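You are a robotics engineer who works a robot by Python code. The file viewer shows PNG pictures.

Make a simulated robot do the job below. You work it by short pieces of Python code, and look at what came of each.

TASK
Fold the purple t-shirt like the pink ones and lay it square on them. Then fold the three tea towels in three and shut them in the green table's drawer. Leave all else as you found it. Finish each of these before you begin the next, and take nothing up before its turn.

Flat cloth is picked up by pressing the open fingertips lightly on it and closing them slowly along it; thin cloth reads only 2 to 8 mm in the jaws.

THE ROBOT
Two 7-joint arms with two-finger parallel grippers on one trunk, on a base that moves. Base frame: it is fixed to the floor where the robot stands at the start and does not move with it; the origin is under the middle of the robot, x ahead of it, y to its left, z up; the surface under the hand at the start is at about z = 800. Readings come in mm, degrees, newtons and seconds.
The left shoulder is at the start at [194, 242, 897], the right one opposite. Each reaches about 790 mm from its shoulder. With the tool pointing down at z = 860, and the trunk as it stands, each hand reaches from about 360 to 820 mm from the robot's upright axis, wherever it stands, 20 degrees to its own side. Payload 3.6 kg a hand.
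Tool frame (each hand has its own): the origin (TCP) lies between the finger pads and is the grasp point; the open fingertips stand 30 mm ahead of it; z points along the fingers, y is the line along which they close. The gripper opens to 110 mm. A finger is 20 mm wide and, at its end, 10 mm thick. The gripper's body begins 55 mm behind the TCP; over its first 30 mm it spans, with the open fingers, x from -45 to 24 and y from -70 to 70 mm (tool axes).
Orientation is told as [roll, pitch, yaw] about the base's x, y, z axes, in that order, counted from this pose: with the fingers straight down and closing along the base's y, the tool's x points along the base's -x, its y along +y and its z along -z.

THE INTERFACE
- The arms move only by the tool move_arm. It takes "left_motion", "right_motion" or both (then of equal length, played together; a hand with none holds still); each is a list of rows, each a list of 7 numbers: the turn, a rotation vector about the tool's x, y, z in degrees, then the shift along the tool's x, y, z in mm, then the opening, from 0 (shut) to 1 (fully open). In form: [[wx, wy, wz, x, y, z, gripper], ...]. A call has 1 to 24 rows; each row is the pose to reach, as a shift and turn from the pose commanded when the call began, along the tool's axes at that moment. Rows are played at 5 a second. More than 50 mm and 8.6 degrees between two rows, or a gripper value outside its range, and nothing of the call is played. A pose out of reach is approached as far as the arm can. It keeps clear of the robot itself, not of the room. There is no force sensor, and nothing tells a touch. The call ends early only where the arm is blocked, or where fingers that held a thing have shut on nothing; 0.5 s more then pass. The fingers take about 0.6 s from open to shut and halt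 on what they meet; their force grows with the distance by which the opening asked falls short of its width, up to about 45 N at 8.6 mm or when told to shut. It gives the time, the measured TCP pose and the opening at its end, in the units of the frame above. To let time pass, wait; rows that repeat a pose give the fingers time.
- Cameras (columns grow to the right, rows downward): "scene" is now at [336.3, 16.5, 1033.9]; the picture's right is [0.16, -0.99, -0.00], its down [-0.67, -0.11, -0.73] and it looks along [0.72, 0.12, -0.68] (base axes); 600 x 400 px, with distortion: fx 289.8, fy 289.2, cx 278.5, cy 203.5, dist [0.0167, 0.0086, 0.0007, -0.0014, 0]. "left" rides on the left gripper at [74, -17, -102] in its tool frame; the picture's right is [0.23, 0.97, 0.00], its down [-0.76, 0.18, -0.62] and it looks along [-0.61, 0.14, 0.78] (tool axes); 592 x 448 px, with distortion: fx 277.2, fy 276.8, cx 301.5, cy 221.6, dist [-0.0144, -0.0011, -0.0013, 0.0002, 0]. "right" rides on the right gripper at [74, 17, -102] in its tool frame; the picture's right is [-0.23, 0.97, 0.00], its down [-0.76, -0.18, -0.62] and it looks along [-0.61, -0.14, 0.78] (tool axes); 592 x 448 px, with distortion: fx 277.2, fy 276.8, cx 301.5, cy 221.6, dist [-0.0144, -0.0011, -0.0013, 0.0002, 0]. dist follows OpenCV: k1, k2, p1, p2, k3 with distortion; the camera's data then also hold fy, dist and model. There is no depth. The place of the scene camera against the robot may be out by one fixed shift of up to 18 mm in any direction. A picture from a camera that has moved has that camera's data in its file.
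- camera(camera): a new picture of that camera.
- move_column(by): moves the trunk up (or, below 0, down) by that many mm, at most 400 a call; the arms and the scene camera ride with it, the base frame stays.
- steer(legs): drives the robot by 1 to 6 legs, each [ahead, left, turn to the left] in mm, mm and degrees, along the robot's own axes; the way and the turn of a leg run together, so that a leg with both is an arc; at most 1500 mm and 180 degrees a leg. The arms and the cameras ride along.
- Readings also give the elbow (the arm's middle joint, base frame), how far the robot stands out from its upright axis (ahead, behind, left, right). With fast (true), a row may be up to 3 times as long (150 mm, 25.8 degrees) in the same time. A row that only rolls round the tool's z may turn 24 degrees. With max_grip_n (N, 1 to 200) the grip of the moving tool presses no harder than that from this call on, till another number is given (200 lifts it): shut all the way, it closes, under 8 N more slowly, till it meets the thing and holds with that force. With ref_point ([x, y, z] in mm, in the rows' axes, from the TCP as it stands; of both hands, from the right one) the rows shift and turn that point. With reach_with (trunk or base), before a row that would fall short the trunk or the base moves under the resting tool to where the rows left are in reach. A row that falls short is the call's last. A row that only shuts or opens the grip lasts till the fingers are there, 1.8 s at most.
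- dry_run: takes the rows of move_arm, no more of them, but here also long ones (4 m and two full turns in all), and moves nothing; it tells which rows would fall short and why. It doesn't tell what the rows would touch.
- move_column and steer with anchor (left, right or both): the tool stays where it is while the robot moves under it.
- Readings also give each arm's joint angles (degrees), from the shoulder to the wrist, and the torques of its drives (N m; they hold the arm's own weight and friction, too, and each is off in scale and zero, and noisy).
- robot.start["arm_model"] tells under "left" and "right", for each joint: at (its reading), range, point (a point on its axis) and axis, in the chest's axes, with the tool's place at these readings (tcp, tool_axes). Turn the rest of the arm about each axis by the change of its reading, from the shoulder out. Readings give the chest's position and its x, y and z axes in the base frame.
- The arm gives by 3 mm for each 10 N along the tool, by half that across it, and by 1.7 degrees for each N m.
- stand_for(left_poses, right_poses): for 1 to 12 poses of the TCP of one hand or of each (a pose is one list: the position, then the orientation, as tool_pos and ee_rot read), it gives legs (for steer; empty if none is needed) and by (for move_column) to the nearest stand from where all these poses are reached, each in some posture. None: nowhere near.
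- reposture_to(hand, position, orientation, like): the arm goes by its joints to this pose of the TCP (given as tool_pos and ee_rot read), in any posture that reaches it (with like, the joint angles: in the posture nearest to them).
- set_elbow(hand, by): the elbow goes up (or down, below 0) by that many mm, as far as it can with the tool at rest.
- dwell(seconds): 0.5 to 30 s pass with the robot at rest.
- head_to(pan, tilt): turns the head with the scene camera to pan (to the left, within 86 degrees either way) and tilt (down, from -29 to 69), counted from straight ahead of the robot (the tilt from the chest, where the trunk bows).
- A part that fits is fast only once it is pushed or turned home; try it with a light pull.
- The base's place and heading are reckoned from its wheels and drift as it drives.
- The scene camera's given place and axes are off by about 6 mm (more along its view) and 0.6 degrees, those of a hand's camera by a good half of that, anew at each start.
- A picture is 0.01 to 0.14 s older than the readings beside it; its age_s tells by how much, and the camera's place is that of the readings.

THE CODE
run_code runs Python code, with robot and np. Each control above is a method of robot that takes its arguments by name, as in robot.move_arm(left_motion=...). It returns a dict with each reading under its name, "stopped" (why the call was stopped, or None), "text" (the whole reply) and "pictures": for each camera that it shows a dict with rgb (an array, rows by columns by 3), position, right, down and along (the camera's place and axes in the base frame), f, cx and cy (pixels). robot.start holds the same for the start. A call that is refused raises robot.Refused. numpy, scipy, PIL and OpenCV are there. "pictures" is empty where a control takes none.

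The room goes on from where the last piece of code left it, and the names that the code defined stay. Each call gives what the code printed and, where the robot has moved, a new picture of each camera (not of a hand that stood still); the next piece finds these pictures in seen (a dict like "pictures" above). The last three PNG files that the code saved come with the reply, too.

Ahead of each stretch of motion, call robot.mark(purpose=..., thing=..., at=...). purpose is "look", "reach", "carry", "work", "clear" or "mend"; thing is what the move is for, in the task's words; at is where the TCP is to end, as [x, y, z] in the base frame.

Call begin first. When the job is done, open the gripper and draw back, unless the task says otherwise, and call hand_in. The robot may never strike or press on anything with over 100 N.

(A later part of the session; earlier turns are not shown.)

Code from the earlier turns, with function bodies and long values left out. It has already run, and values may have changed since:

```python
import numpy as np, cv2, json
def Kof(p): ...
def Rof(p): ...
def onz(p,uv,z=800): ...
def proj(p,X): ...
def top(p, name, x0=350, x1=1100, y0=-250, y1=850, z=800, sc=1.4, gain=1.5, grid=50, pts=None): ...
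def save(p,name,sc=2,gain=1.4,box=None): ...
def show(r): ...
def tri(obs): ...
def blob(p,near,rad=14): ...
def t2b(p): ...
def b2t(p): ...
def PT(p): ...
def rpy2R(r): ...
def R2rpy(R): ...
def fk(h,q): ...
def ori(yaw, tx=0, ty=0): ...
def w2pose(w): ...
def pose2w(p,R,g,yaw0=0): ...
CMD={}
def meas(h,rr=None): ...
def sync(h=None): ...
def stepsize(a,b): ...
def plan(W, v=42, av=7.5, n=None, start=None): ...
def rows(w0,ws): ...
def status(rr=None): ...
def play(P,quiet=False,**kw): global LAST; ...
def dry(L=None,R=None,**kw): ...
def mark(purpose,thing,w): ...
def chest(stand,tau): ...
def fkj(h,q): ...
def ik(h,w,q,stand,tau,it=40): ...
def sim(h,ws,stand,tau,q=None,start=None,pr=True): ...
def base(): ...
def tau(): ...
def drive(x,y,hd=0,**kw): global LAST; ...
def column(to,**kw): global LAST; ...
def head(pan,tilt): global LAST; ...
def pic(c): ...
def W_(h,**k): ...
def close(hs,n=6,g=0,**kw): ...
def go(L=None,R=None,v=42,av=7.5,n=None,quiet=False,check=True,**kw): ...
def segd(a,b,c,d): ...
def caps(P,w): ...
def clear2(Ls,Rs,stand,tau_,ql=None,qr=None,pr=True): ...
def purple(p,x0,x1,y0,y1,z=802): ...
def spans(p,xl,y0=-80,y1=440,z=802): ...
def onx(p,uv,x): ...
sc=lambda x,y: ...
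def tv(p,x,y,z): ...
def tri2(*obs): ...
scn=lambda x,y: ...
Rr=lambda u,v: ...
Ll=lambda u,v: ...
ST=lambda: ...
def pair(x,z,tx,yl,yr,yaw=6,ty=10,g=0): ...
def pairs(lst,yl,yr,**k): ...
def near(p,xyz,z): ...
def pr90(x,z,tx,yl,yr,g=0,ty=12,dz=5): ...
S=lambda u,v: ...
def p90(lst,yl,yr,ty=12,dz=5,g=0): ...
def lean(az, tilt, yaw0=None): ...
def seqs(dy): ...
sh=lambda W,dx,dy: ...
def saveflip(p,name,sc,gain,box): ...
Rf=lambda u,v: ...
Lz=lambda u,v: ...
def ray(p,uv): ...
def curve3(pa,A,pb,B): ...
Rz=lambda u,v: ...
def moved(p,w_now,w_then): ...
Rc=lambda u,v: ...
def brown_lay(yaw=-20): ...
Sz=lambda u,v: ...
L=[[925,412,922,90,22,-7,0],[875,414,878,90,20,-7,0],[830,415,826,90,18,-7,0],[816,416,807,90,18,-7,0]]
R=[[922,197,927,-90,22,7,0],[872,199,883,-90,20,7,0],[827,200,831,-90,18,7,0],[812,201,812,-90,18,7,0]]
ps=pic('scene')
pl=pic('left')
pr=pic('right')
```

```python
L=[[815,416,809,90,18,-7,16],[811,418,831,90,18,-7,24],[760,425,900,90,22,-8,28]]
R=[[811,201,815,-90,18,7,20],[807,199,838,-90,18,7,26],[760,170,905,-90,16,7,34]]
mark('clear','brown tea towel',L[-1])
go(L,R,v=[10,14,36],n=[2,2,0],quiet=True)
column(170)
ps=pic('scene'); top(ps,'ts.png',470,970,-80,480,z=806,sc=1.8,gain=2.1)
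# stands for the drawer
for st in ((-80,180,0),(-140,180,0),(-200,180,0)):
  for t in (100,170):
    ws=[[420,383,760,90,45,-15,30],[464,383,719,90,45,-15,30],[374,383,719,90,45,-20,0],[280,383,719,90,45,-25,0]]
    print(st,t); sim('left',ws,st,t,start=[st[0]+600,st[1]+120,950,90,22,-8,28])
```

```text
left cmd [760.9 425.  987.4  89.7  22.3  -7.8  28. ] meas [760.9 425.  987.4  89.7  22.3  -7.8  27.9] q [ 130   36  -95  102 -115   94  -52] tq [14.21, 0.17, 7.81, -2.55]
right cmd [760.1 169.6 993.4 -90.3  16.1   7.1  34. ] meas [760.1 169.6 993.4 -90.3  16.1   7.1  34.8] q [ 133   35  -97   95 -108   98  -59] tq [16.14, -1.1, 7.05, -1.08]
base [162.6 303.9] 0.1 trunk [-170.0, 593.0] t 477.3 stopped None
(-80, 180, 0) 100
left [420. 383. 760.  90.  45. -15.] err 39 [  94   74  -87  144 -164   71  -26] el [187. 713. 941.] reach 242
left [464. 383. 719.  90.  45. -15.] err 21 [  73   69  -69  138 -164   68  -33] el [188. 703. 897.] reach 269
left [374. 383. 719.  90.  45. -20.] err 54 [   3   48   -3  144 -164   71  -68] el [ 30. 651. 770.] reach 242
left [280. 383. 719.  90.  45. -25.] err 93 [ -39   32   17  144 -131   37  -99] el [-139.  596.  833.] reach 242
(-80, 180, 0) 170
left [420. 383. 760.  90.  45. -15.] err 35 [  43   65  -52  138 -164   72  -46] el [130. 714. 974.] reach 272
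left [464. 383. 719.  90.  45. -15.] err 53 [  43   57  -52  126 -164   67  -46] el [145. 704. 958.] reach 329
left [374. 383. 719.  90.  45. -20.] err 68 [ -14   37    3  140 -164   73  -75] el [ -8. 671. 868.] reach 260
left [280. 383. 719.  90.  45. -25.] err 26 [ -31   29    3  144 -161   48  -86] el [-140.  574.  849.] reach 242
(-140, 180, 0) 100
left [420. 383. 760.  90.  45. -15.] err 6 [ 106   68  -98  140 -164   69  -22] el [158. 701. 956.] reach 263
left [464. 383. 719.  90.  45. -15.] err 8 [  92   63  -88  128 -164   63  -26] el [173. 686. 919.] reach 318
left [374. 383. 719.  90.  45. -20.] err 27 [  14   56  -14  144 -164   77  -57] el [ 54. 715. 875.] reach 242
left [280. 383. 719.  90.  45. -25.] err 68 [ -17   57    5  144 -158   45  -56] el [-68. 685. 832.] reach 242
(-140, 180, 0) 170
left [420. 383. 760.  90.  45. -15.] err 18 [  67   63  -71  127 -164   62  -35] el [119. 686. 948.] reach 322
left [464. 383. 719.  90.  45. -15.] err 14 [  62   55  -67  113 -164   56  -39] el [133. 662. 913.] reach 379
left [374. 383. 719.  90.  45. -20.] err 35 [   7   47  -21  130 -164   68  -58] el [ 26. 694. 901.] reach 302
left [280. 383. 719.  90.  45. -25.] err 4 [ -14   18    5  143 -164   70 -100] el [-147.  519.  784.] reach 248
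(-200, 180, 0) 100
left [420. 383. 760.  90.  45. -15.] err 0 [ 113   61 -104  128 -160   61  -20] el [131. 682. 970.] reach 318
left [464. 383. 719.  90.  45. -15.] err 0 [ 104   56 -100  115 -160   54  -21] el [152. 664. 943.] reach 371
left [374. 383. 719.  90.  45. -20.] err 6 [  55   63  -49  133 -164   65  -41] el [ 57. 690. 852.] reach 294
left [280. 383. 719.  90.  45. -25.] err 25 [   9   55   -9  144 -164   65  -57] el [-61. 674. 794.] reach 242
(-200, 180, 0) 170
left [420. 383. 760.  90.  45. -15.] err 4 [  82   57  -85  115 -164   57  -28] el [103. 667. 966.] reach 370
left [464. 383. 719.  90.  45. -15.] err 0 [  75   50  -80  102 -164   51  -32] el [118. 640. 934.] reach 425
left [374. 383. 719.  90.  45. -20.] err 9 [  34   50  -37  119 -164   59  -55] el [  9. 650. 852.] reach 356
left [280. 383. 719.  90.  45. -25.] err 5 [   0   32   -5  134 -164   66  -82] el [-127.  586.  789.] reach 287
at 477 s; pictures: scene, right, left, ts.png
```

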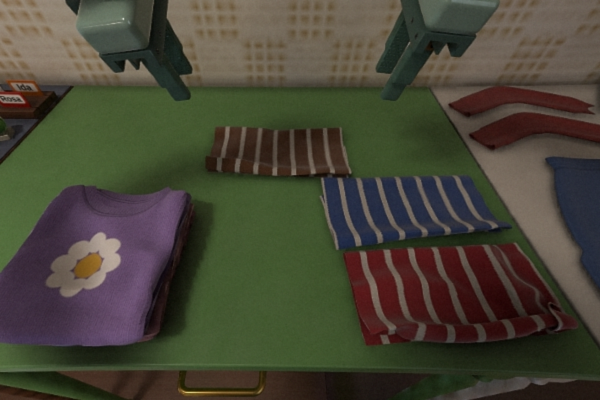

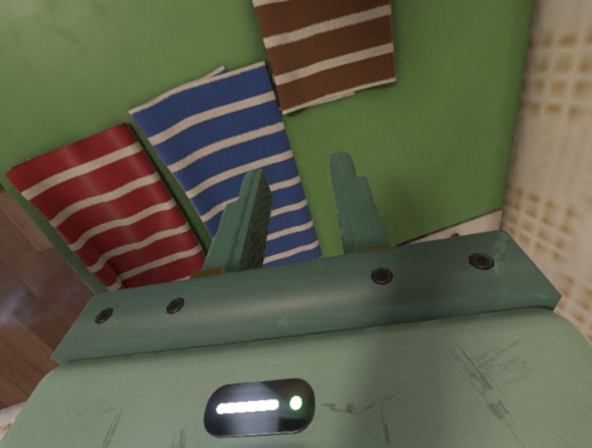

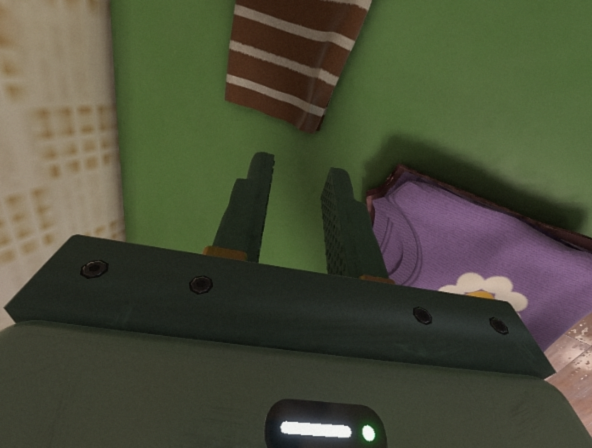

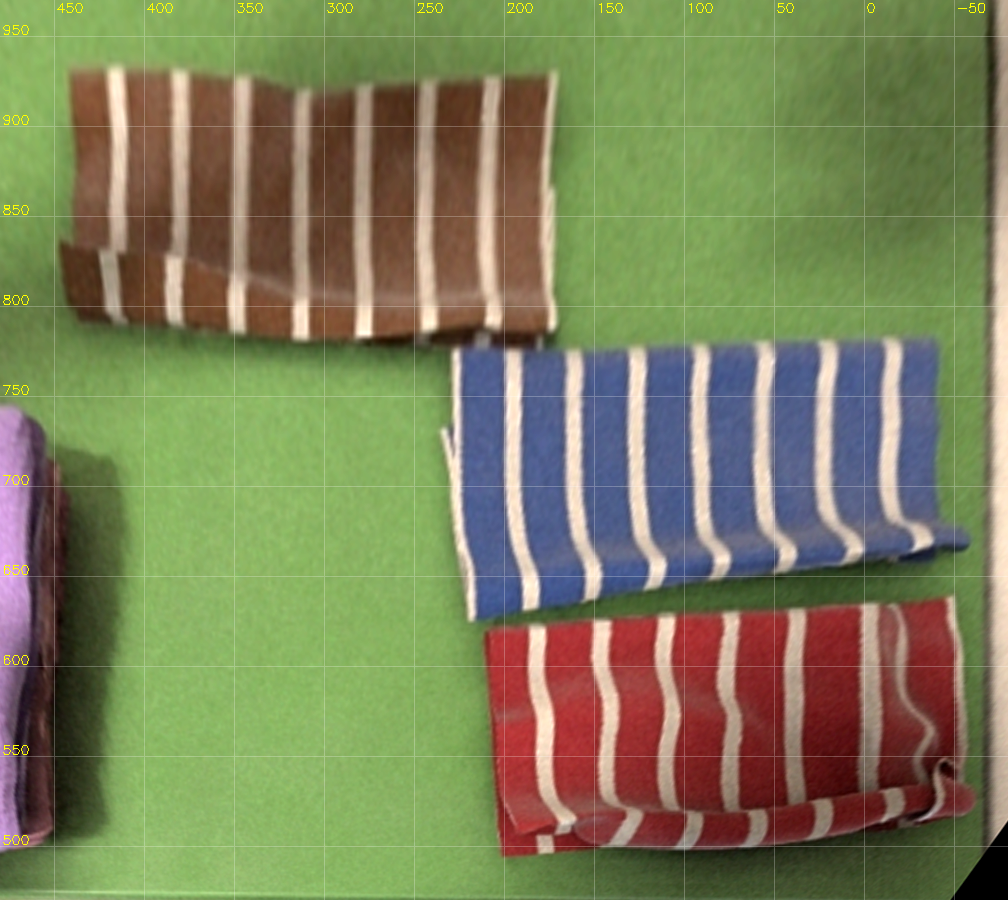

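```python
status()
p=pic('scene'); save(p,'s.png',2)
```

```text
left cmd [760.9 425.  987.4  89.7  22.3  -7.8  28. ] meas [760.9 425.  987.4  89.7  22.3  -7.8  27.9] q [ 130   36  -95  102 -115   94  -52] tq [14.21, 0.17, 7.81, -2.55]
right cmd [760.1 169.6 993.4 -90.3  16.1   7.1  34. ] meas [760.1 169.6 993.4 -90.3  16.1   7.1  34.8] q [ 133   35  -97   95 -108   98  -59] tq [16.14, -1.1, 7.05, -1.08]
base [162.6 303.9] 0.1 trunk [-170.0, 593.0] t 477.3 stopped None
at 477 s; pictures: s.png
```

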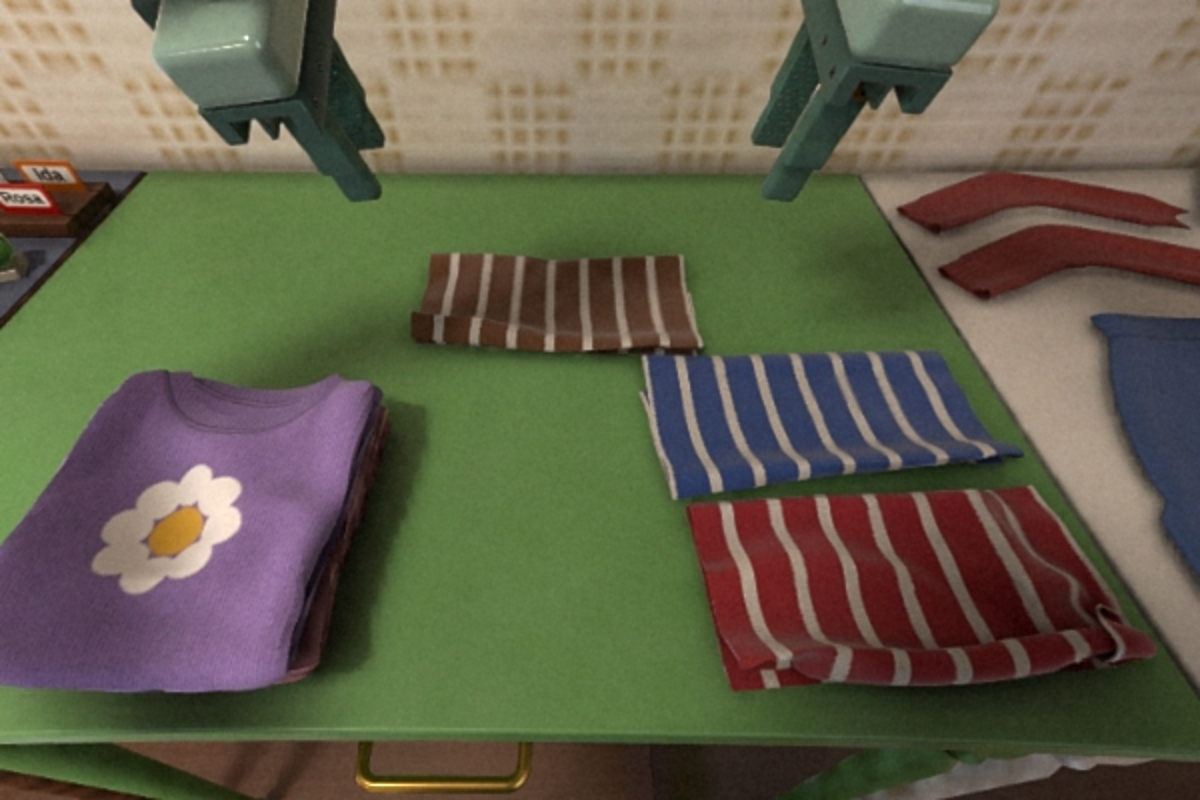

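```python
pS0=p
for uv in [(183,388),(222,393),(262,388),(183,372),(263,372)]:
    print(uv,onz(p,uv,728))
print('edge',onz(p,(222,368),800),onz(p,(222,372),800))
am=robot.start['arm_model']['left']
print([j['range'] for j in am['joints']] if 'joints' in am else am)
for st,ta in [((-150,180,0),100),((-150,180,0),170),((-120,220,0),130),((-180,220,0),100),((-100,150,0),100)]:
    print(st,ta)
    s0=np.array(CMD['left']); s0[0]+=st[0]-162.6; s0[1]+=st[1]-303.9; s0[2]+=ta-170
    sim('left',[[430,383,860,90,25,0,28],[460,383,717,90,25,0,28],[370,383,717,90,12,0,10],[265,383,717,90,5,0,10]],st,ta,start=s0)
```

```text
(183, 388) [462.1 430.2 728. ]
(222, 393) [456.3 378.3 728. ]
(262, 388) [461.6 326.5 728. ]
(183, 372) [480.3 434.3 728. ]
(263, 372) [479.8 325.8 728. ]
edge [471.4 369.8 800. ] [467.4 369.3 800. ]
{'at': [162.36, 48.44, -67.34, 119.06, -98.7, 156.16, -154.86], 'range': [[-66.0, 170.0], [-23.0, 147.0], [-147.0, 147.0], [2.0, 144.0], [-164.0, 164.0], [-164.0, 164.0], [-172.0, 172.0]], 'point': [[19.2, 173.7, 0.0], [19.2, 241.7, 0.0], [38.0, 311.7, 59.2], [77.2, 457.3, 219.9], [58.3, 384.8, 281.1], [12.1, 208.9, 353.5], [38.6, 208.7, 305.4]], 'axis': [[0.0, -1.0, 0.0], [-0.9532, 0.0, 0.3024], [-0.2006, -0.7482, -0.6324], [0.9668, -0.2556, -0.0043], [0.2359, 0.8986, -0.3699], [0.0756, 0.7882, 0.6108], [-0.4831, 0.0024, 0.8756]], 'slides': [False, False, False, False, False, False, False], 'tcp': [103.9, 208.4, 187.2], 'tool_axes': [[-0.8755, -0.0084, -0.4831], [-0.0062, 1.0, -0.0062], [0.4831, -0.0024, -0.8756]]}
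(-150, 180, 0) 100
left [430. 383. 860.  90.  25.   0.] err 0 [ 136   51 -100  122 -127   97  -47] el [ 213.  644. 1058.] reach 342
left [460. 383. 717.  90.  25.   0.] err 0 [ 119   47 -109  116 -141   80  -36] el [239. 631. 992.] reach 368
left [370. 383. 717.  90.  12.   0.] err 0 [ 120   51 -108  126 -132   89  -38] el [224. 647. 997.] reach 323
left [265. 383. 717.  90.   5.   0.] err 0 [ 120   56 -108  143 -132   95  -30] el [205. 664. 992.] reach 246
(-150, 180, 0) 170
left [430. 383. 860.  90.  25.   0.] err 0 [ 123   48 -106  117 -133   86  -42] el [ 201.  635. 1101.] reach 363
left [460. 383. 717.  90.  25.   0.] err 0 [ 106   42 -112  104 -143   69  -33] el [ 227.  609. 1030.] reach 415
left [370. 383. 717.  90.  12.   0.] err 0 [ 107   46 -112  116 -135   78  -36] el [ 212.  628. 1037.] reach 369
left [265. 383. 717.  90.   5.   0.] err 0 [ 106   52 -114  133 -138   85  -29] el [ 190.  650. 1033.] reach 295
(-120, 220, 0) 130
left [430. 383. 860.  90.  25.   0.] err 0 [ 131   44 -103  126 -131   95  -36] el [ 254.  659. 1088.] reach 327
left [460. 383. 717.  90.  25.   0.] err 0 [ 116   40 -114  117 -145   79  -25] el [ 281.  640. 1018.] reach 364
left [370. 383. 717.  90.  12.   0.] err 0 [ 116   43 -112  127 -136   86  -26] el [ 272.  653. 1021.] reach 320
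left [265. 383. 717.  90.   5.   0.] err 0 [ 115   44 -113  143 -137   91  -16] el [ 266.  661. 1014.] reach 247
(-180, 220, 0) 100
left [430. 383. 860.  90.  25.   0.] err 0 [ 134   41 -100  114 -127   95  -45] el [ 215.  645. 1065.] reach 378
left [460. 383. 717.  90.  25.   0.] err 0 [ 119   38 -109  107 -138   79  -35] el [240. 631. 995.] reach 403
left [370. 383. 717.  90.  12.   0.] err 0 [ 121   41 -108  118 -129   87  -36] el [ 228.  647. 1003.] reach 359
left [265. 383. 717.  90.   5.   0.] err 0 [ 121   45 -108  135 -128   93  -27] el [ 215.  663. 1001.] reach 284
(-100, 150, 0) 100
left [430. 383. 860.  90.  25.   0.] err 0 [ 137   60  -99  133 -128  100  -47] el [ 222.  648. 1048.] reach 292
left [460. 383. 717.  90.  25.   0.] err 0 [ 119   57 -110  128 -146   83  -35] el [250. 638. 987.] reach 317
left [370. 383. 717.  90.  12.   0.] err 0 [ 119   61 -108  138 -137   92  -38] el [232. 651. 989.] reach 272
left [265. 383. 717.  90.   5.   0.] err 38 [ 118   64 -107  144 -130   98  -37] el [218. 660. 983.] reach 242
at 477 s; pictures: none, as the robot has not moved
```

```python
mark('reach',"green table's drawer handle",[462,380,717,90,25,0,28])
drive(-150,190)
go(L=[[425,380,800,90,25,0,30]])
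pl=pic('left'); save(pl,'l.png',2); ps=pic('scene'); save(ps,'s.png',2)
```

```text
left cmd [451.7 309.1 989.   89.3  22.2  -8.   28. ] meas [451.7 309.1 989.   89.3  22.2  -8.   27.9] q [ 130   36  -95  101 -115   94  -52] tq [13.64, -0.12, 7.23, -2.5]
right cmd [448.6  53.9 995.4 -90.7  16.    6.9  34. ] meas [448.6  53.9 995.4 -90.7  16.    6.9  34.8] q [ 133   35  -97   95 -108   98  -59] tq [15.21, -1.61, 6.71, -0.58]
base [-143.6  193.2] -0.2 trunk [-167.0, 596.0] t 479.8 stopped None
left cmd [425. 380. 800.  90.  25.   0.  30.] meas [424.7 380.5 799.4  90.   24.9  -0.1  27.9] q [ 114   46 -108  118 -141   83  -35] tq [13.4, -0.35, 7.54, -0.28]
right cmd [448.6  53.9 995.4 -90.7  16.    6.9  34. ] meas [448.9  54.  995.2 -90.7  16.    6.9  34.8] q [ 133   35  -97   95 -108   98  -59] tq [15.66, -1.88, 6.85, -0.94]
base [-143.7  193.2] -0.1 trunk [-167.0, 596.0] t 481.2 stopped None
at 481 s; pictures: scene, right, left, l.png, s.png
```

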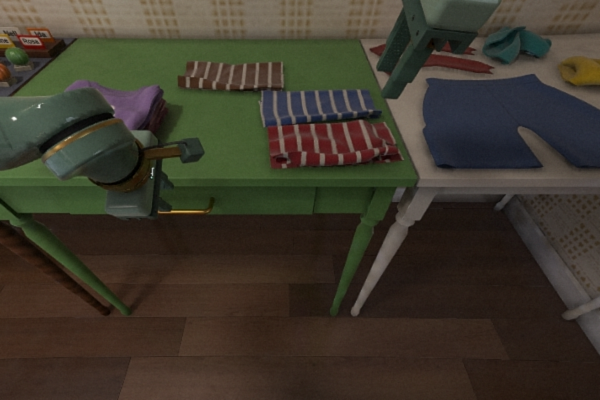

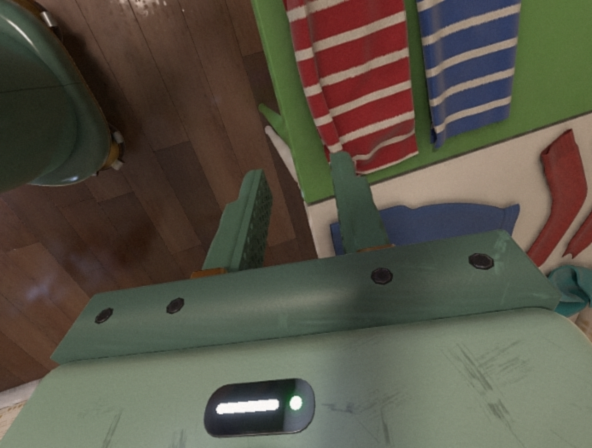

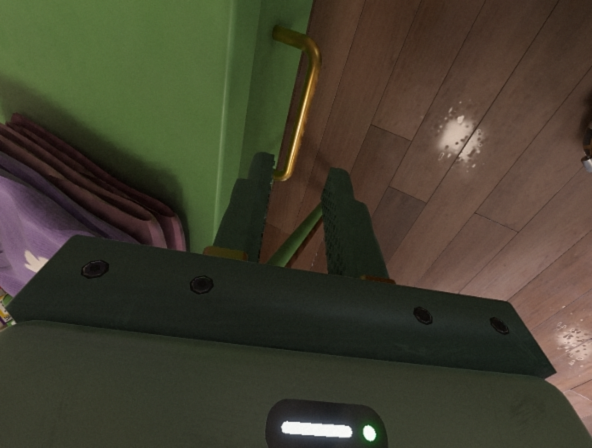

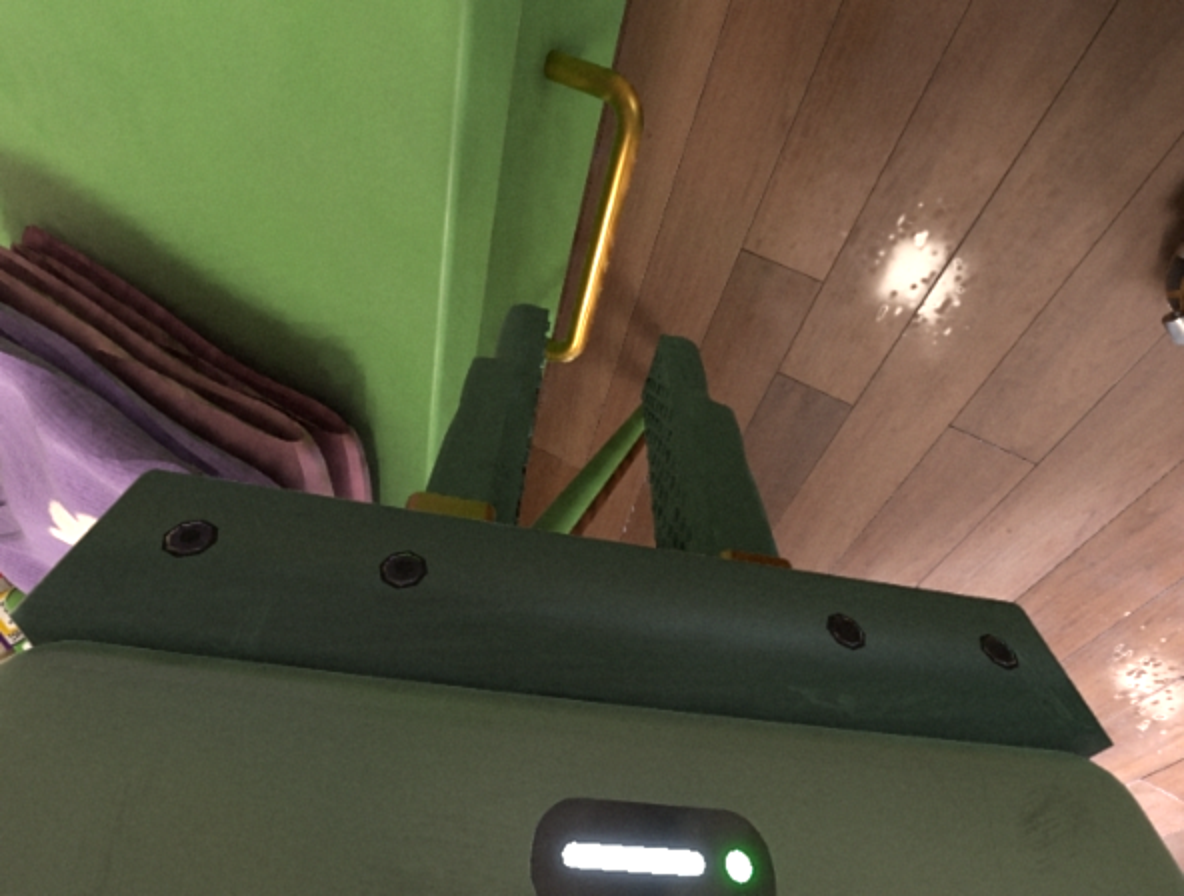

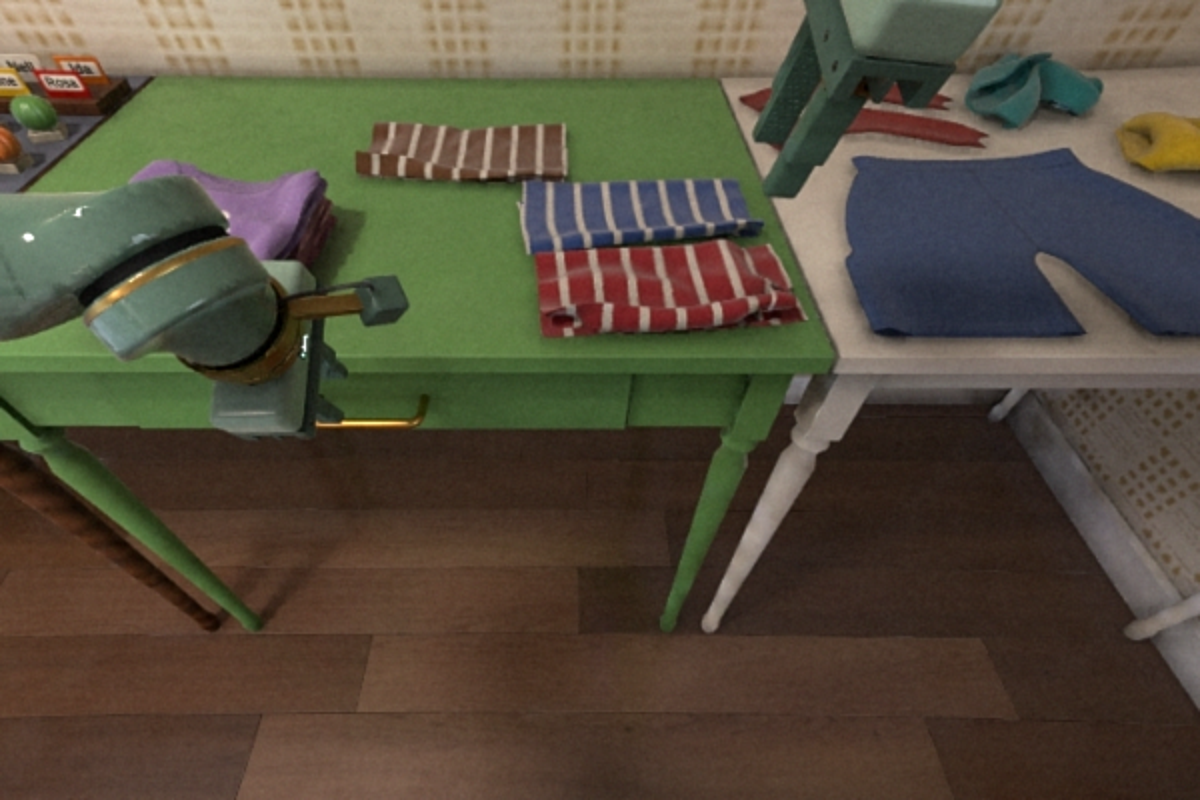

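```python
print('root R',tri([(pl,(274.5,32.5)),(ps,(213,198.5))]))
print('corner R',tri([(pl,(315,52)),(ps,(208.5,210.5))]))
print('corner R',tri([(pl,(315,52)),(pS0,(260,390))]))
print('corner L',tri([(pl,(286,177)),(pS0,(183,390))]))
for z in (720,728,736):
    print(z,[onz(pl,uv,z) for uv in [(274.5,32.5),(315,52),(312,80),(303,120),(291,160),(286,177)]])
print('table top edge',[onz(pl,uv,797) for uv in [(234,5),(226,120),(216,235)]])
print('table lower edge',[onz(pl,uv,770) for uv in [(260,5),(244,160)]])
print('drawer lower edge',[onz(pl,uv,688) for uv in [(313,5),(283,140)]])
print(b2t(pl['position']))
print(onz(ps,(200,178),800),onz(ps,(200,186),772))
```

```text
root R (array([504.4, 329.9, 705.3]), [1.2, 1.2])
corner R (array([468. , 333.4, 708.9]), [1.2, 1.2])
corner R (array([458.3, 328.9, 735.8]), [0.3, 0.3])
corner L (array([461.9, 429.8, 723.5]), [1.8, 1.8])
720 [array([497.1, 327.5, 720. ]), array([464.3, 331. , 720. ]), array([461.8, 348.2, 720. ]), array([461.4, 377.4, 720. ]), array([463.6, 413.2, 720. ]), array([464.6, 430.7, 720. ])]
728 [array([492.8, 326.7, 728. ]), array([461.2, 330.1, 728. ]), array([458.8, 346.6, 728. ]), array([458.4, 374.7, 728. ]), array([460.6, 409.1, 728. ]), array([461.6, 425.9, 728. ])]
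736 [array([488.4, 325.9, 736. ]), array([458.2, 329.1, 736. ]), array([455.8, 345. , 736. ]), array([455.5, 371.9, 736. ]), array([457.5, 405. , 736. ]), array([458.5, 421.1, 736. ])]
table top edge [array([477.2, 314.7, 797. ]), array([477.2, 366.9, 797. ]), array([479.4, 455.6, 797. ])]
table lower edge [array([480.6, 312.9, 770. ]), array([479.2, 402.2, 770. ])]
drawer lower edge [array([486.4, 306.4, 688. ]), array([488.5, 413.5, 688. ])]
[320.2 374.6 925.9]
[471.6 333.9 800. ] [477.8 340.7 772. ]
at 481 s; pictures: none, as the robot has not moved
```

```python
go(L=[[449,380,748,90,25,0,23]],v=25)
pl2=pic('left'); save(pl2,'l.png',3,box=(150,0,450,300))
```

```text
left cmd [449. 380. 748.  90.  25.   0.  23.] meas [449.4 380.4 747.8  90.   25.2  -0.   21.9] q [ 107   43 -109  110 -144   76  -34] tq [14.16, 0.87, 7.24, 0.77]
right cmd [448.6  53.9 995.4 -90.7  16.    6.9  34. ] meas [449.1  54.  995.  -90.7  16.    6.9  34.8] q [ 133   35  -97   95 -108   98  -59] tq [15.22, -1.12, 6.95, -0.91]
base [-143.7  193.2] -0.1 trunk [-167.0, 596.0] t 482.4 stopped None
at 482 s; pictures: scene, left, l.png
```

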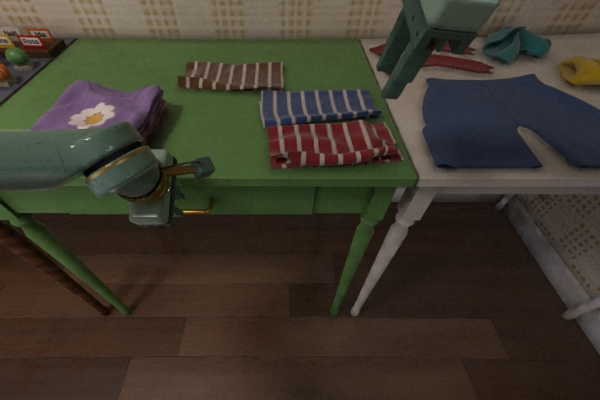

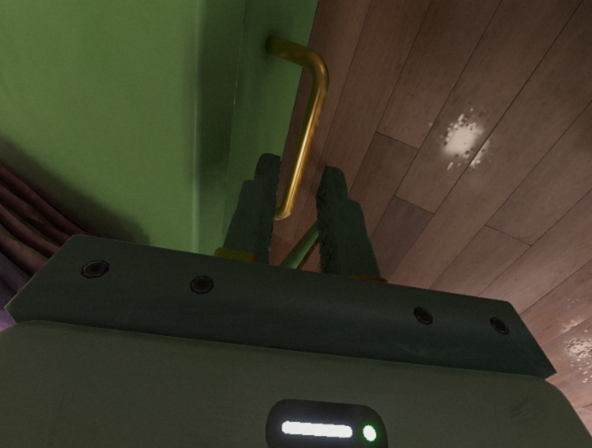

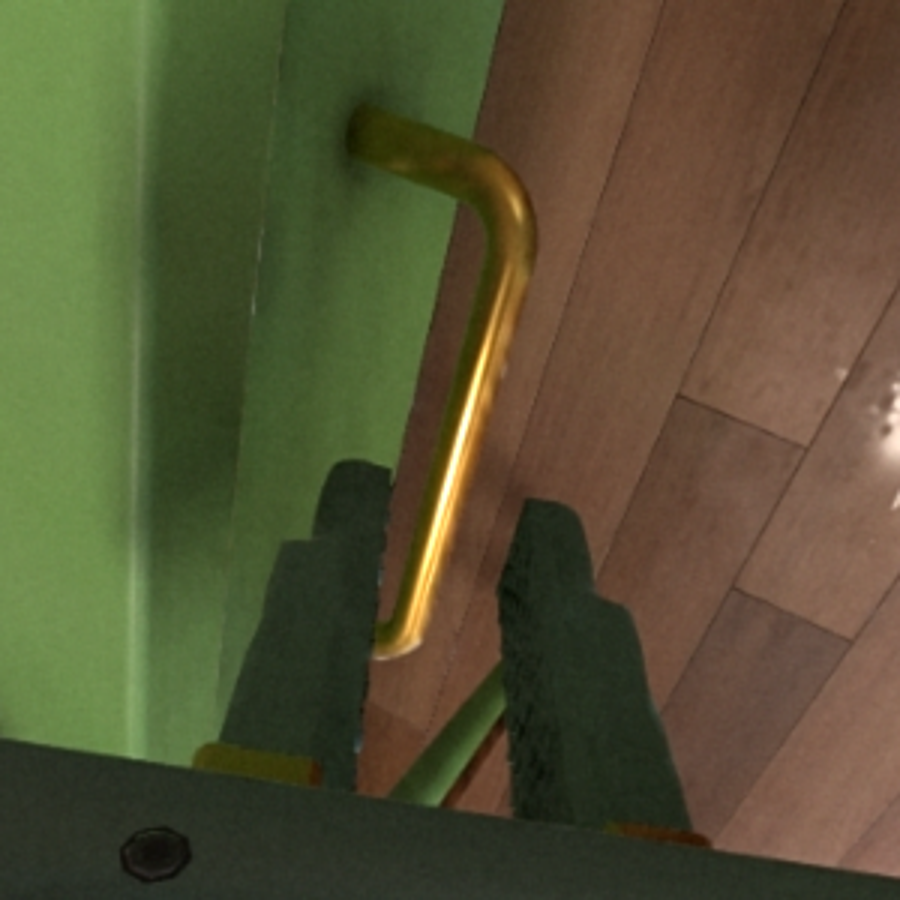

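```python
print('root R',tri([(pl,(274.5,32.5)),(pl2,(269.3,43.5))]))
print('corner R',tri([(pl,(315,52)),(pl2,(319,66))]))
print('corner L',tri([(pl,(286,177)),(pl2,(285,214))]))
for z in (715,722,730):
    print(z,[onz(pl2,uv,z) for uv in [(269.3,43.5),(319,66),(315,100),(303,145),(290,197),(285,214)]])
print('table top edge',[onz(pl2,uv,797) for uv in [(196,30),(194,120),(194,235)]])
print('table lower edge',[onz(pl2,uv,770) for uv in [(245,5),(226,190)]])
```

```text
root R (array([499.1, 328.2, 715.3]), [0.5, 0.5])
corner R (array([474.7, 334.1, 693.5]), [0.2, 0.2])
corner L (array([467.6, 436. , 710.9]), [0.5, 0.5])
715 [array([498.8, 328.4, 715. ]), array([467.1, 331. , 715. ]), array([464.6, 348. , 715. ]), array([465., 376., 715.]), array([465.1, 416.4, 715. ]), array([465.7, 432.5, 715. ])]
722 [array([494.8, 327.5, 722. ]), array([464.5, 329.9, 722. ]), array([462.1, 346.2, 722. ]), array([462.6, 372.9, 722. ]), array([462.6, 411.6, 722. ]), array([463.2, 427. , 722. ])]
730 [array([490.3, 326.4, 730. ]), array([461.6, 328.7, 730. ]), array([459.3, 344.1, 730. ]), array([459.7, 369.5, 730. ]), array([459.8, 406.1, 730. ]), array([460.3, 420.7, 730. ])]
table top edge [array([477.3, 320. , 797. ]), array([478.1, 347.4, 797. ]), array([478.6, 403.3, 797. ])]
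table lower edge [array([479.5, 311.9, 770. ]), array([481.4, 391.8, 770. ])]
at 482 s; pictures: none, as the robot has not moved
```

```python
go(L=[[457,381,727,90,32,0,23],[473.5,381,701.5,90,33,0,23]],v=18)
pl3=pic('left'); save(pl3,'l.png',3,box=(150,0,450,300))
```

```text
left cmd [473.5 381.  701.5  90.   33.    0.   23. ] meas [473.5 381.3 701.   89.9  33.1  -0.1  21.9] q [  99   41 -110  105 -159   70  -24] tq [13.59, 1.66, 7.29, 1.03]
right cmd [448.6  53.9 995.4 -90.7  16.    6.9  34. ] meas [449.   54.  995.1 -90.7  16.    6.9  34.8] q [ 133   35  -97   95 -108   98  -59] tq [15.37, -1.43, 6.94, -0.92]
base [-143.7  193.2] -0.1 trunk [-167.0, 596.0] t 483.7 stopped None
at 484 s; pictures: scene, left, l.png
```

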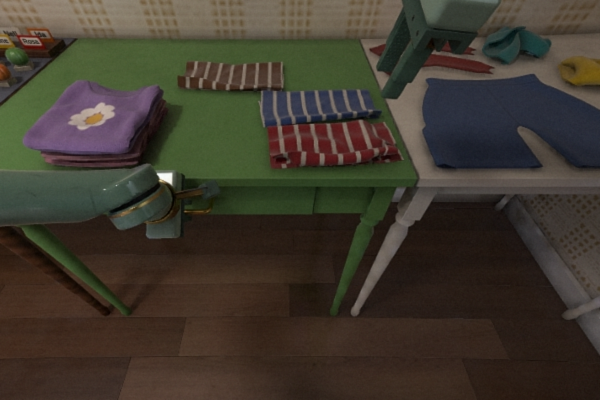

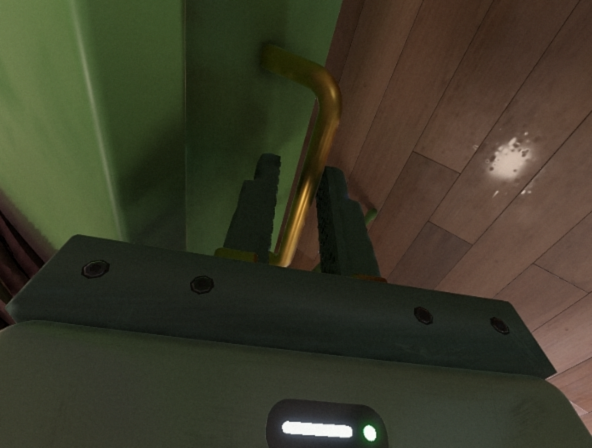

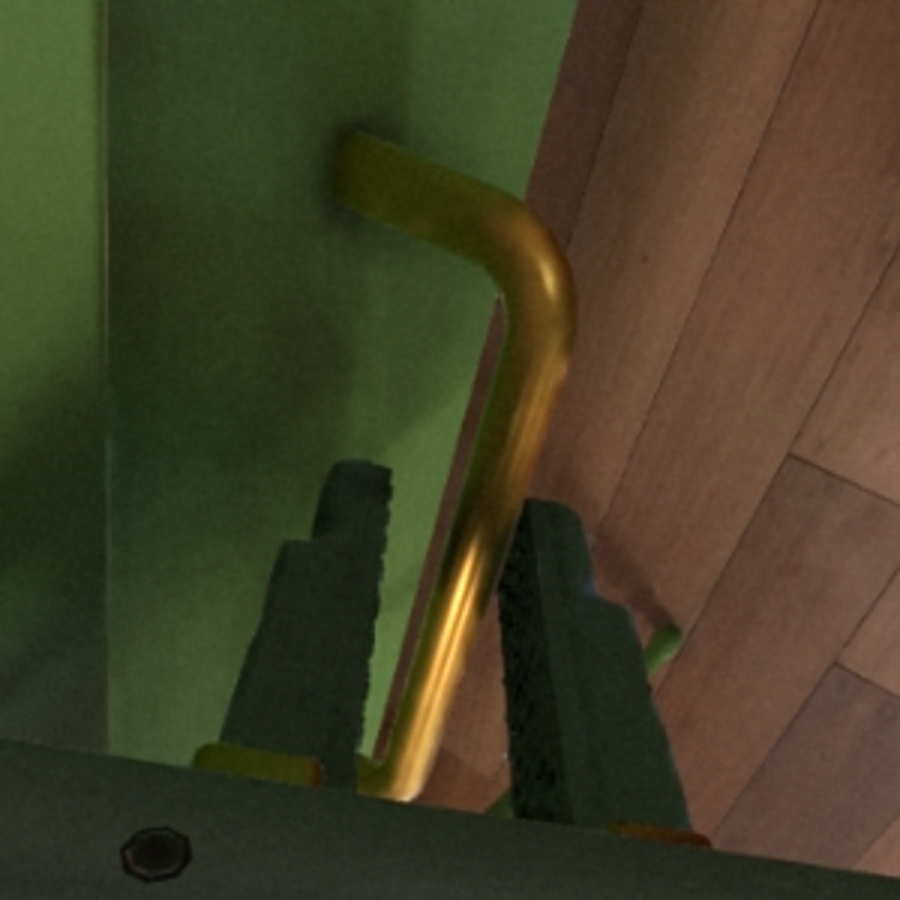

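```python
print('root R',tri([(pl,(274.5,32.5)),(pl2,(269.3,43.5)),(pl3,(266,56.5))]))
print('corner R',tri([(pl,(315,52)),(pl2,(319,66)),(pl3,(326,84))]))
print('corner L',tri([(pl,(286,177)),(pl2,(285,214)),(pl3,(283,261))]))
for z in (705,712,720):
    print(z,[onz(pl3,uv,z) for uv in [(326,84),(322,135),(307,190),(290,245)]])
```

```text
root R (array([502.8, 329.2, 708.4]), [0.8, 0.3, 0.5])
corner R (array([468.3, 331.3, 711.7]), [1.0, 0.2, 1.1])
corner L (array([469.2, 438.8, 706.6]), [0.6, 0.6, 0.2])
705 [array([472.3, 331.9, 705. ]), array([467.7, 352.6, 705. ]), array([467.3, 383. , 705. ]), array([468.1, 424.4, 705. ])]
712 [array([468.9, 330.4, 712. ]), array([464.5, 349.9, 712. ]), array([464.2, 378.4, 712. ]), array([465. , 417.3, 712. ])]
720 [array([465. , 328.8, 720. ]), array([461. , 346.8, 720. ]), array([460.7, 373.2, 720. ]), array([461.4, 409.2, 720. ])]
at 484 s; pictures: none, as the robot has not moved
```

```python
go(L=[[473,381,698.7,90,33,0,12],[473,381,698.7,90,33,0,0]],n=[2,2])
def hw(d,t,g=0):
    a=np.radians(t); return [466.5-d+12*np.sin(a),381,708.7-12*np.cos(a),90,t,0,g]
if meas('left')[6]>4:
    mark('work',"green table's drawer",hw(150,20))
    go(L=[hw(20,33),hw(150,20)],v=[7,20])
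ps=pic('scene'); save(ps,'s.png',2)
```

```text
left cmd [473.  381.  698.7  90.   33.    0.    0. ] meas [472.1 381.3 698.6  89.5  32.8   0.    9.7] q [  99   41 -110  105 -159   70  -25] tq [14.94, 0.84, 8.38, -0.18]
right cmd [448.6  53.9 995.4 -90.7  16.    6.9  34. ] meas [448.7  54.2 995.2 -90.7  16.    6.9  34.8] q [ 133   35  -97   95 -108   98  -59] tq [15.89, -1.21, 6.93, -0.89]
base [-143.7  193.2] -0.1 trunk [-167.0, 596.0] t 485.2 stopped None
left cmd [320.6 381.  697.4  90.   20.    0.    0. ] meas [325.2 383.7 699.7  89.8  21.2   0.5   9.7] q [ 101   48 -115  130 -160   85  -20] tq [6.46, -1.3, 3.61, 5.88]
right cmd [448.6  53.9 995.4 -90.7  16.    6.9  34. ] meas [449.4  54.7 994.8 -90.7  16.    6.9  34.8] q [ 133   35  -97   95 -108   98  -59] tq [15.62, -1.39, 6.89, -0.73]
base [-143.7  193.3] -0.1 trunk [-167.0, 596.0] t 487.6 stopped None
at 488 s; pictures: scene, left, s.png
```

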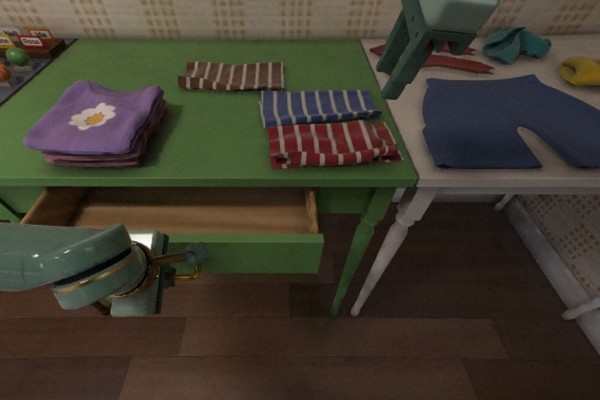

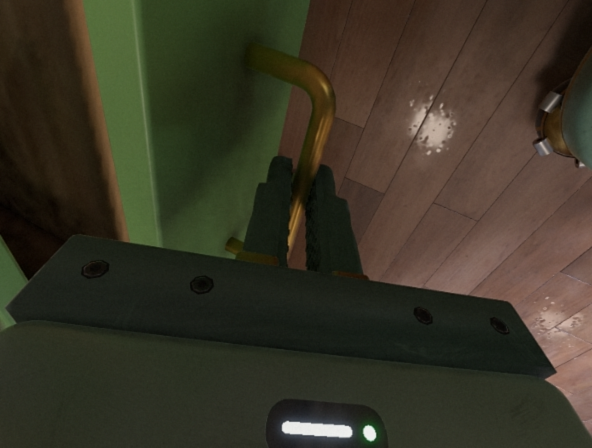

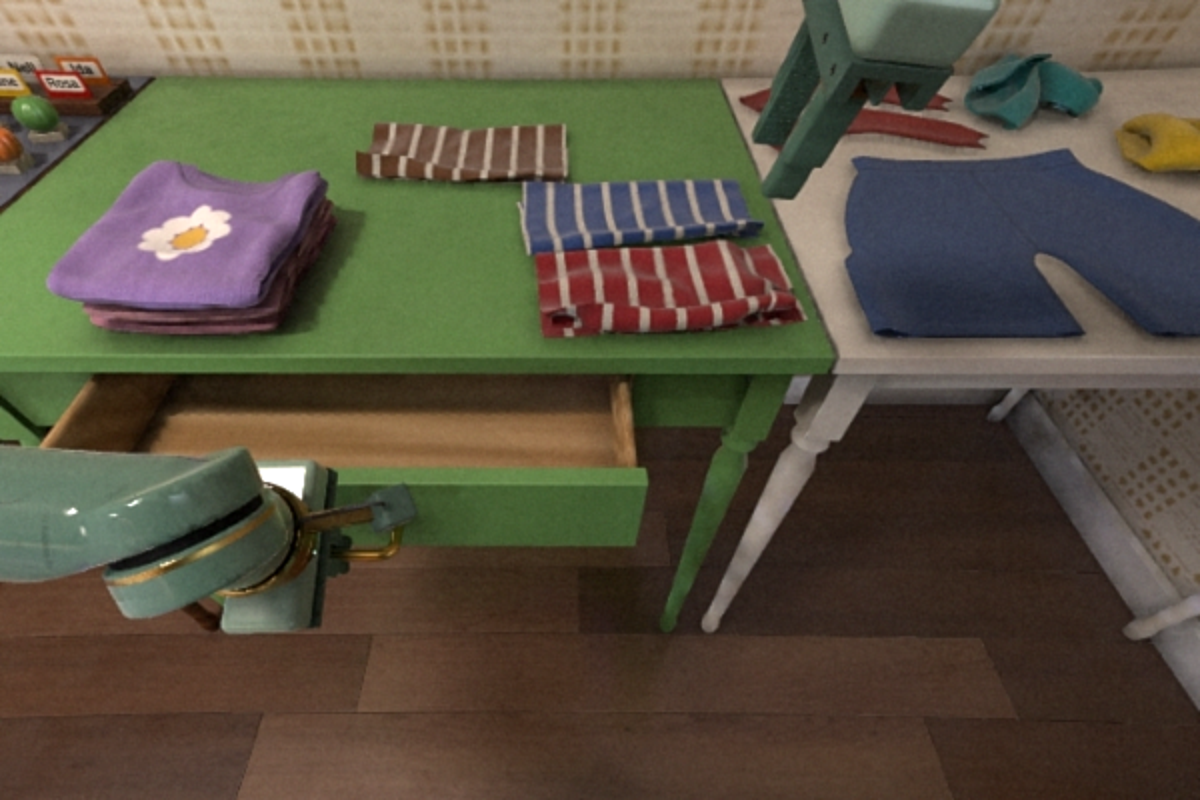

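```python
pD1=ps; pl4=seen['left']
save(ps,'s.png',4,gain=1.8,box=(0,170,340,290))
xf=351
for n_,uv in [('front top R',(323.5,243)),('front bottom R',(318,272.5)),('front top mid',(220,243))]: print(n_,onx(ps,uv,xf))
print('inner top edge',onz(ps,(323,234),762),onz(ps,(220,234),762))
for z in (745,755,762): print('side walls',z,onz(ps,(317,233),z),onz(ps,(311,233),z),onz(ps,(308,190),z),onz(ps,(22,222),z),onz(ps,(27,222),z),onz(ps,(48,189),z))
for z in (655,665,675,690): print('floor lines',z,onz(ps,(70,222),z),onz(ps,(87,190),z),onz(ps,(308,232),z),onz(ps,(304,192),z))
print('left cam front top',[onx(pl4,uv,357) for uv in [(134,5),(158,230)]],'bottom',[onx(pl4,uv,357) for uv in [(309,5),(277,150)]])
print([onz(pl4,uv,762) for uv in [(134,5),(158,230),(84,5),(126,230)]])
```

```text
front top R [351.  115.  766.4]
front bottom R [351.  112.9 658.9]
front top mid [351.  287.7 767.9]
inner top edge [372.  113.1 762. ] [373.  291.4 762. ]
side walls 745 [385.7 120.5 745. ] [385.7 131.4 745. ] [491.4 129.3 745. ] [414.1 658.3 745. ] [414.  649.6 745. ] [496.5 653.7 745. ]
side walls 755 [378.9 122.2 755. ] [378.9 132.8 755. ] [482.2 130.8 755. ] [406.7 647.6 755. ] [406.6 639.1 755. ] [487.1 643.1 755. ]
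side walls 762 [374.2 123.3 762. ] [374.2 133.7 762. ] [475.8 131.8 762. ] [401.5 640.1 762. ] [401.4 631.7 762. ] [480.6 635.6 762. ]
floor lines 655 [479.9 652.1 655. ] [576.6 655.4 655. ] [449.3 125.3 655. ] [567.6 126.7 655. ]
floor lines 665 [472.5 643.3 665. ] [567.3 646.6 665. ] [442.5 126.5 665. ] [558.5 127.9 665. ]
floor lines 675 [465.1 634.6 675. ] [558.1 637.8 675. ] [435.7 127.8 675. ] [549.4 129.2 675. ]
floor lines 690 [454.  621.4 690. ] [544.2 624.6 690. ] [425.4 129.7 690. ] [535.8 131.  690. ]
left cam front top [array([357. , 247.3, 818.4]), array([357. , 256.1, 820.1])] bottom [array([357. , 246.1, 800. ]), array([357. , 256.6, 806.4])]
[array([416.7, 244.7, 762. ]), array([432.3, 319.3, 762. ]), array([434.4, 244.9, 762. ]), array([452.6, 325.6, 762. ])]
at 488 s; pictures: s.png
```

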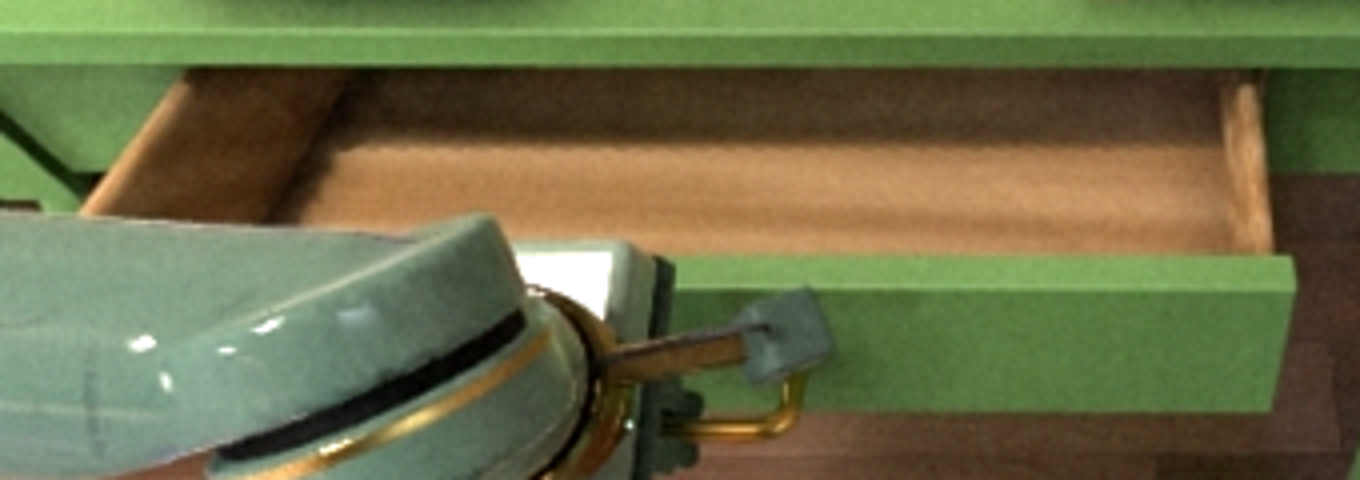

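```python
mark('work',"green table's drawer",hw(219,9))
go(L=[hw(219,9)],v=18)
pD2=pic('scene'); save(pD2,'s.png',2)
pr=pic('right'); top(pr,'r.png',450,850,-120,280,z=803,sc=2.4)
top(pD2,'t.png',450,850,-120,280,z=803,sc=2.4)
```

```text
left cmd [249.4 381.  696.8  90.    9.    0.    0. ] meas [254.6 384.7 700.   89.7  10.3   0.6   9.7] q [ 102   50 -116  137 -152   88  -20] tq [4.21, -2.67, 3.22, 6.11]
right cmd [448.6  53.9 995.4 -90.7  16.    6.9  34. ] meas [449.3  55.  995.1 -90.7  16.    6.9  34.8] q [ 133   35  -97   95 -108   98  -59] tq [15.63, -1.15, 6.96, -0.77]
base [-143.6  193.3] -0.1 trunk [-167.0, 596.0] t 488.8 stopped None
at 489 s; pictures: scene, left, s.png, r.png, t.png
```

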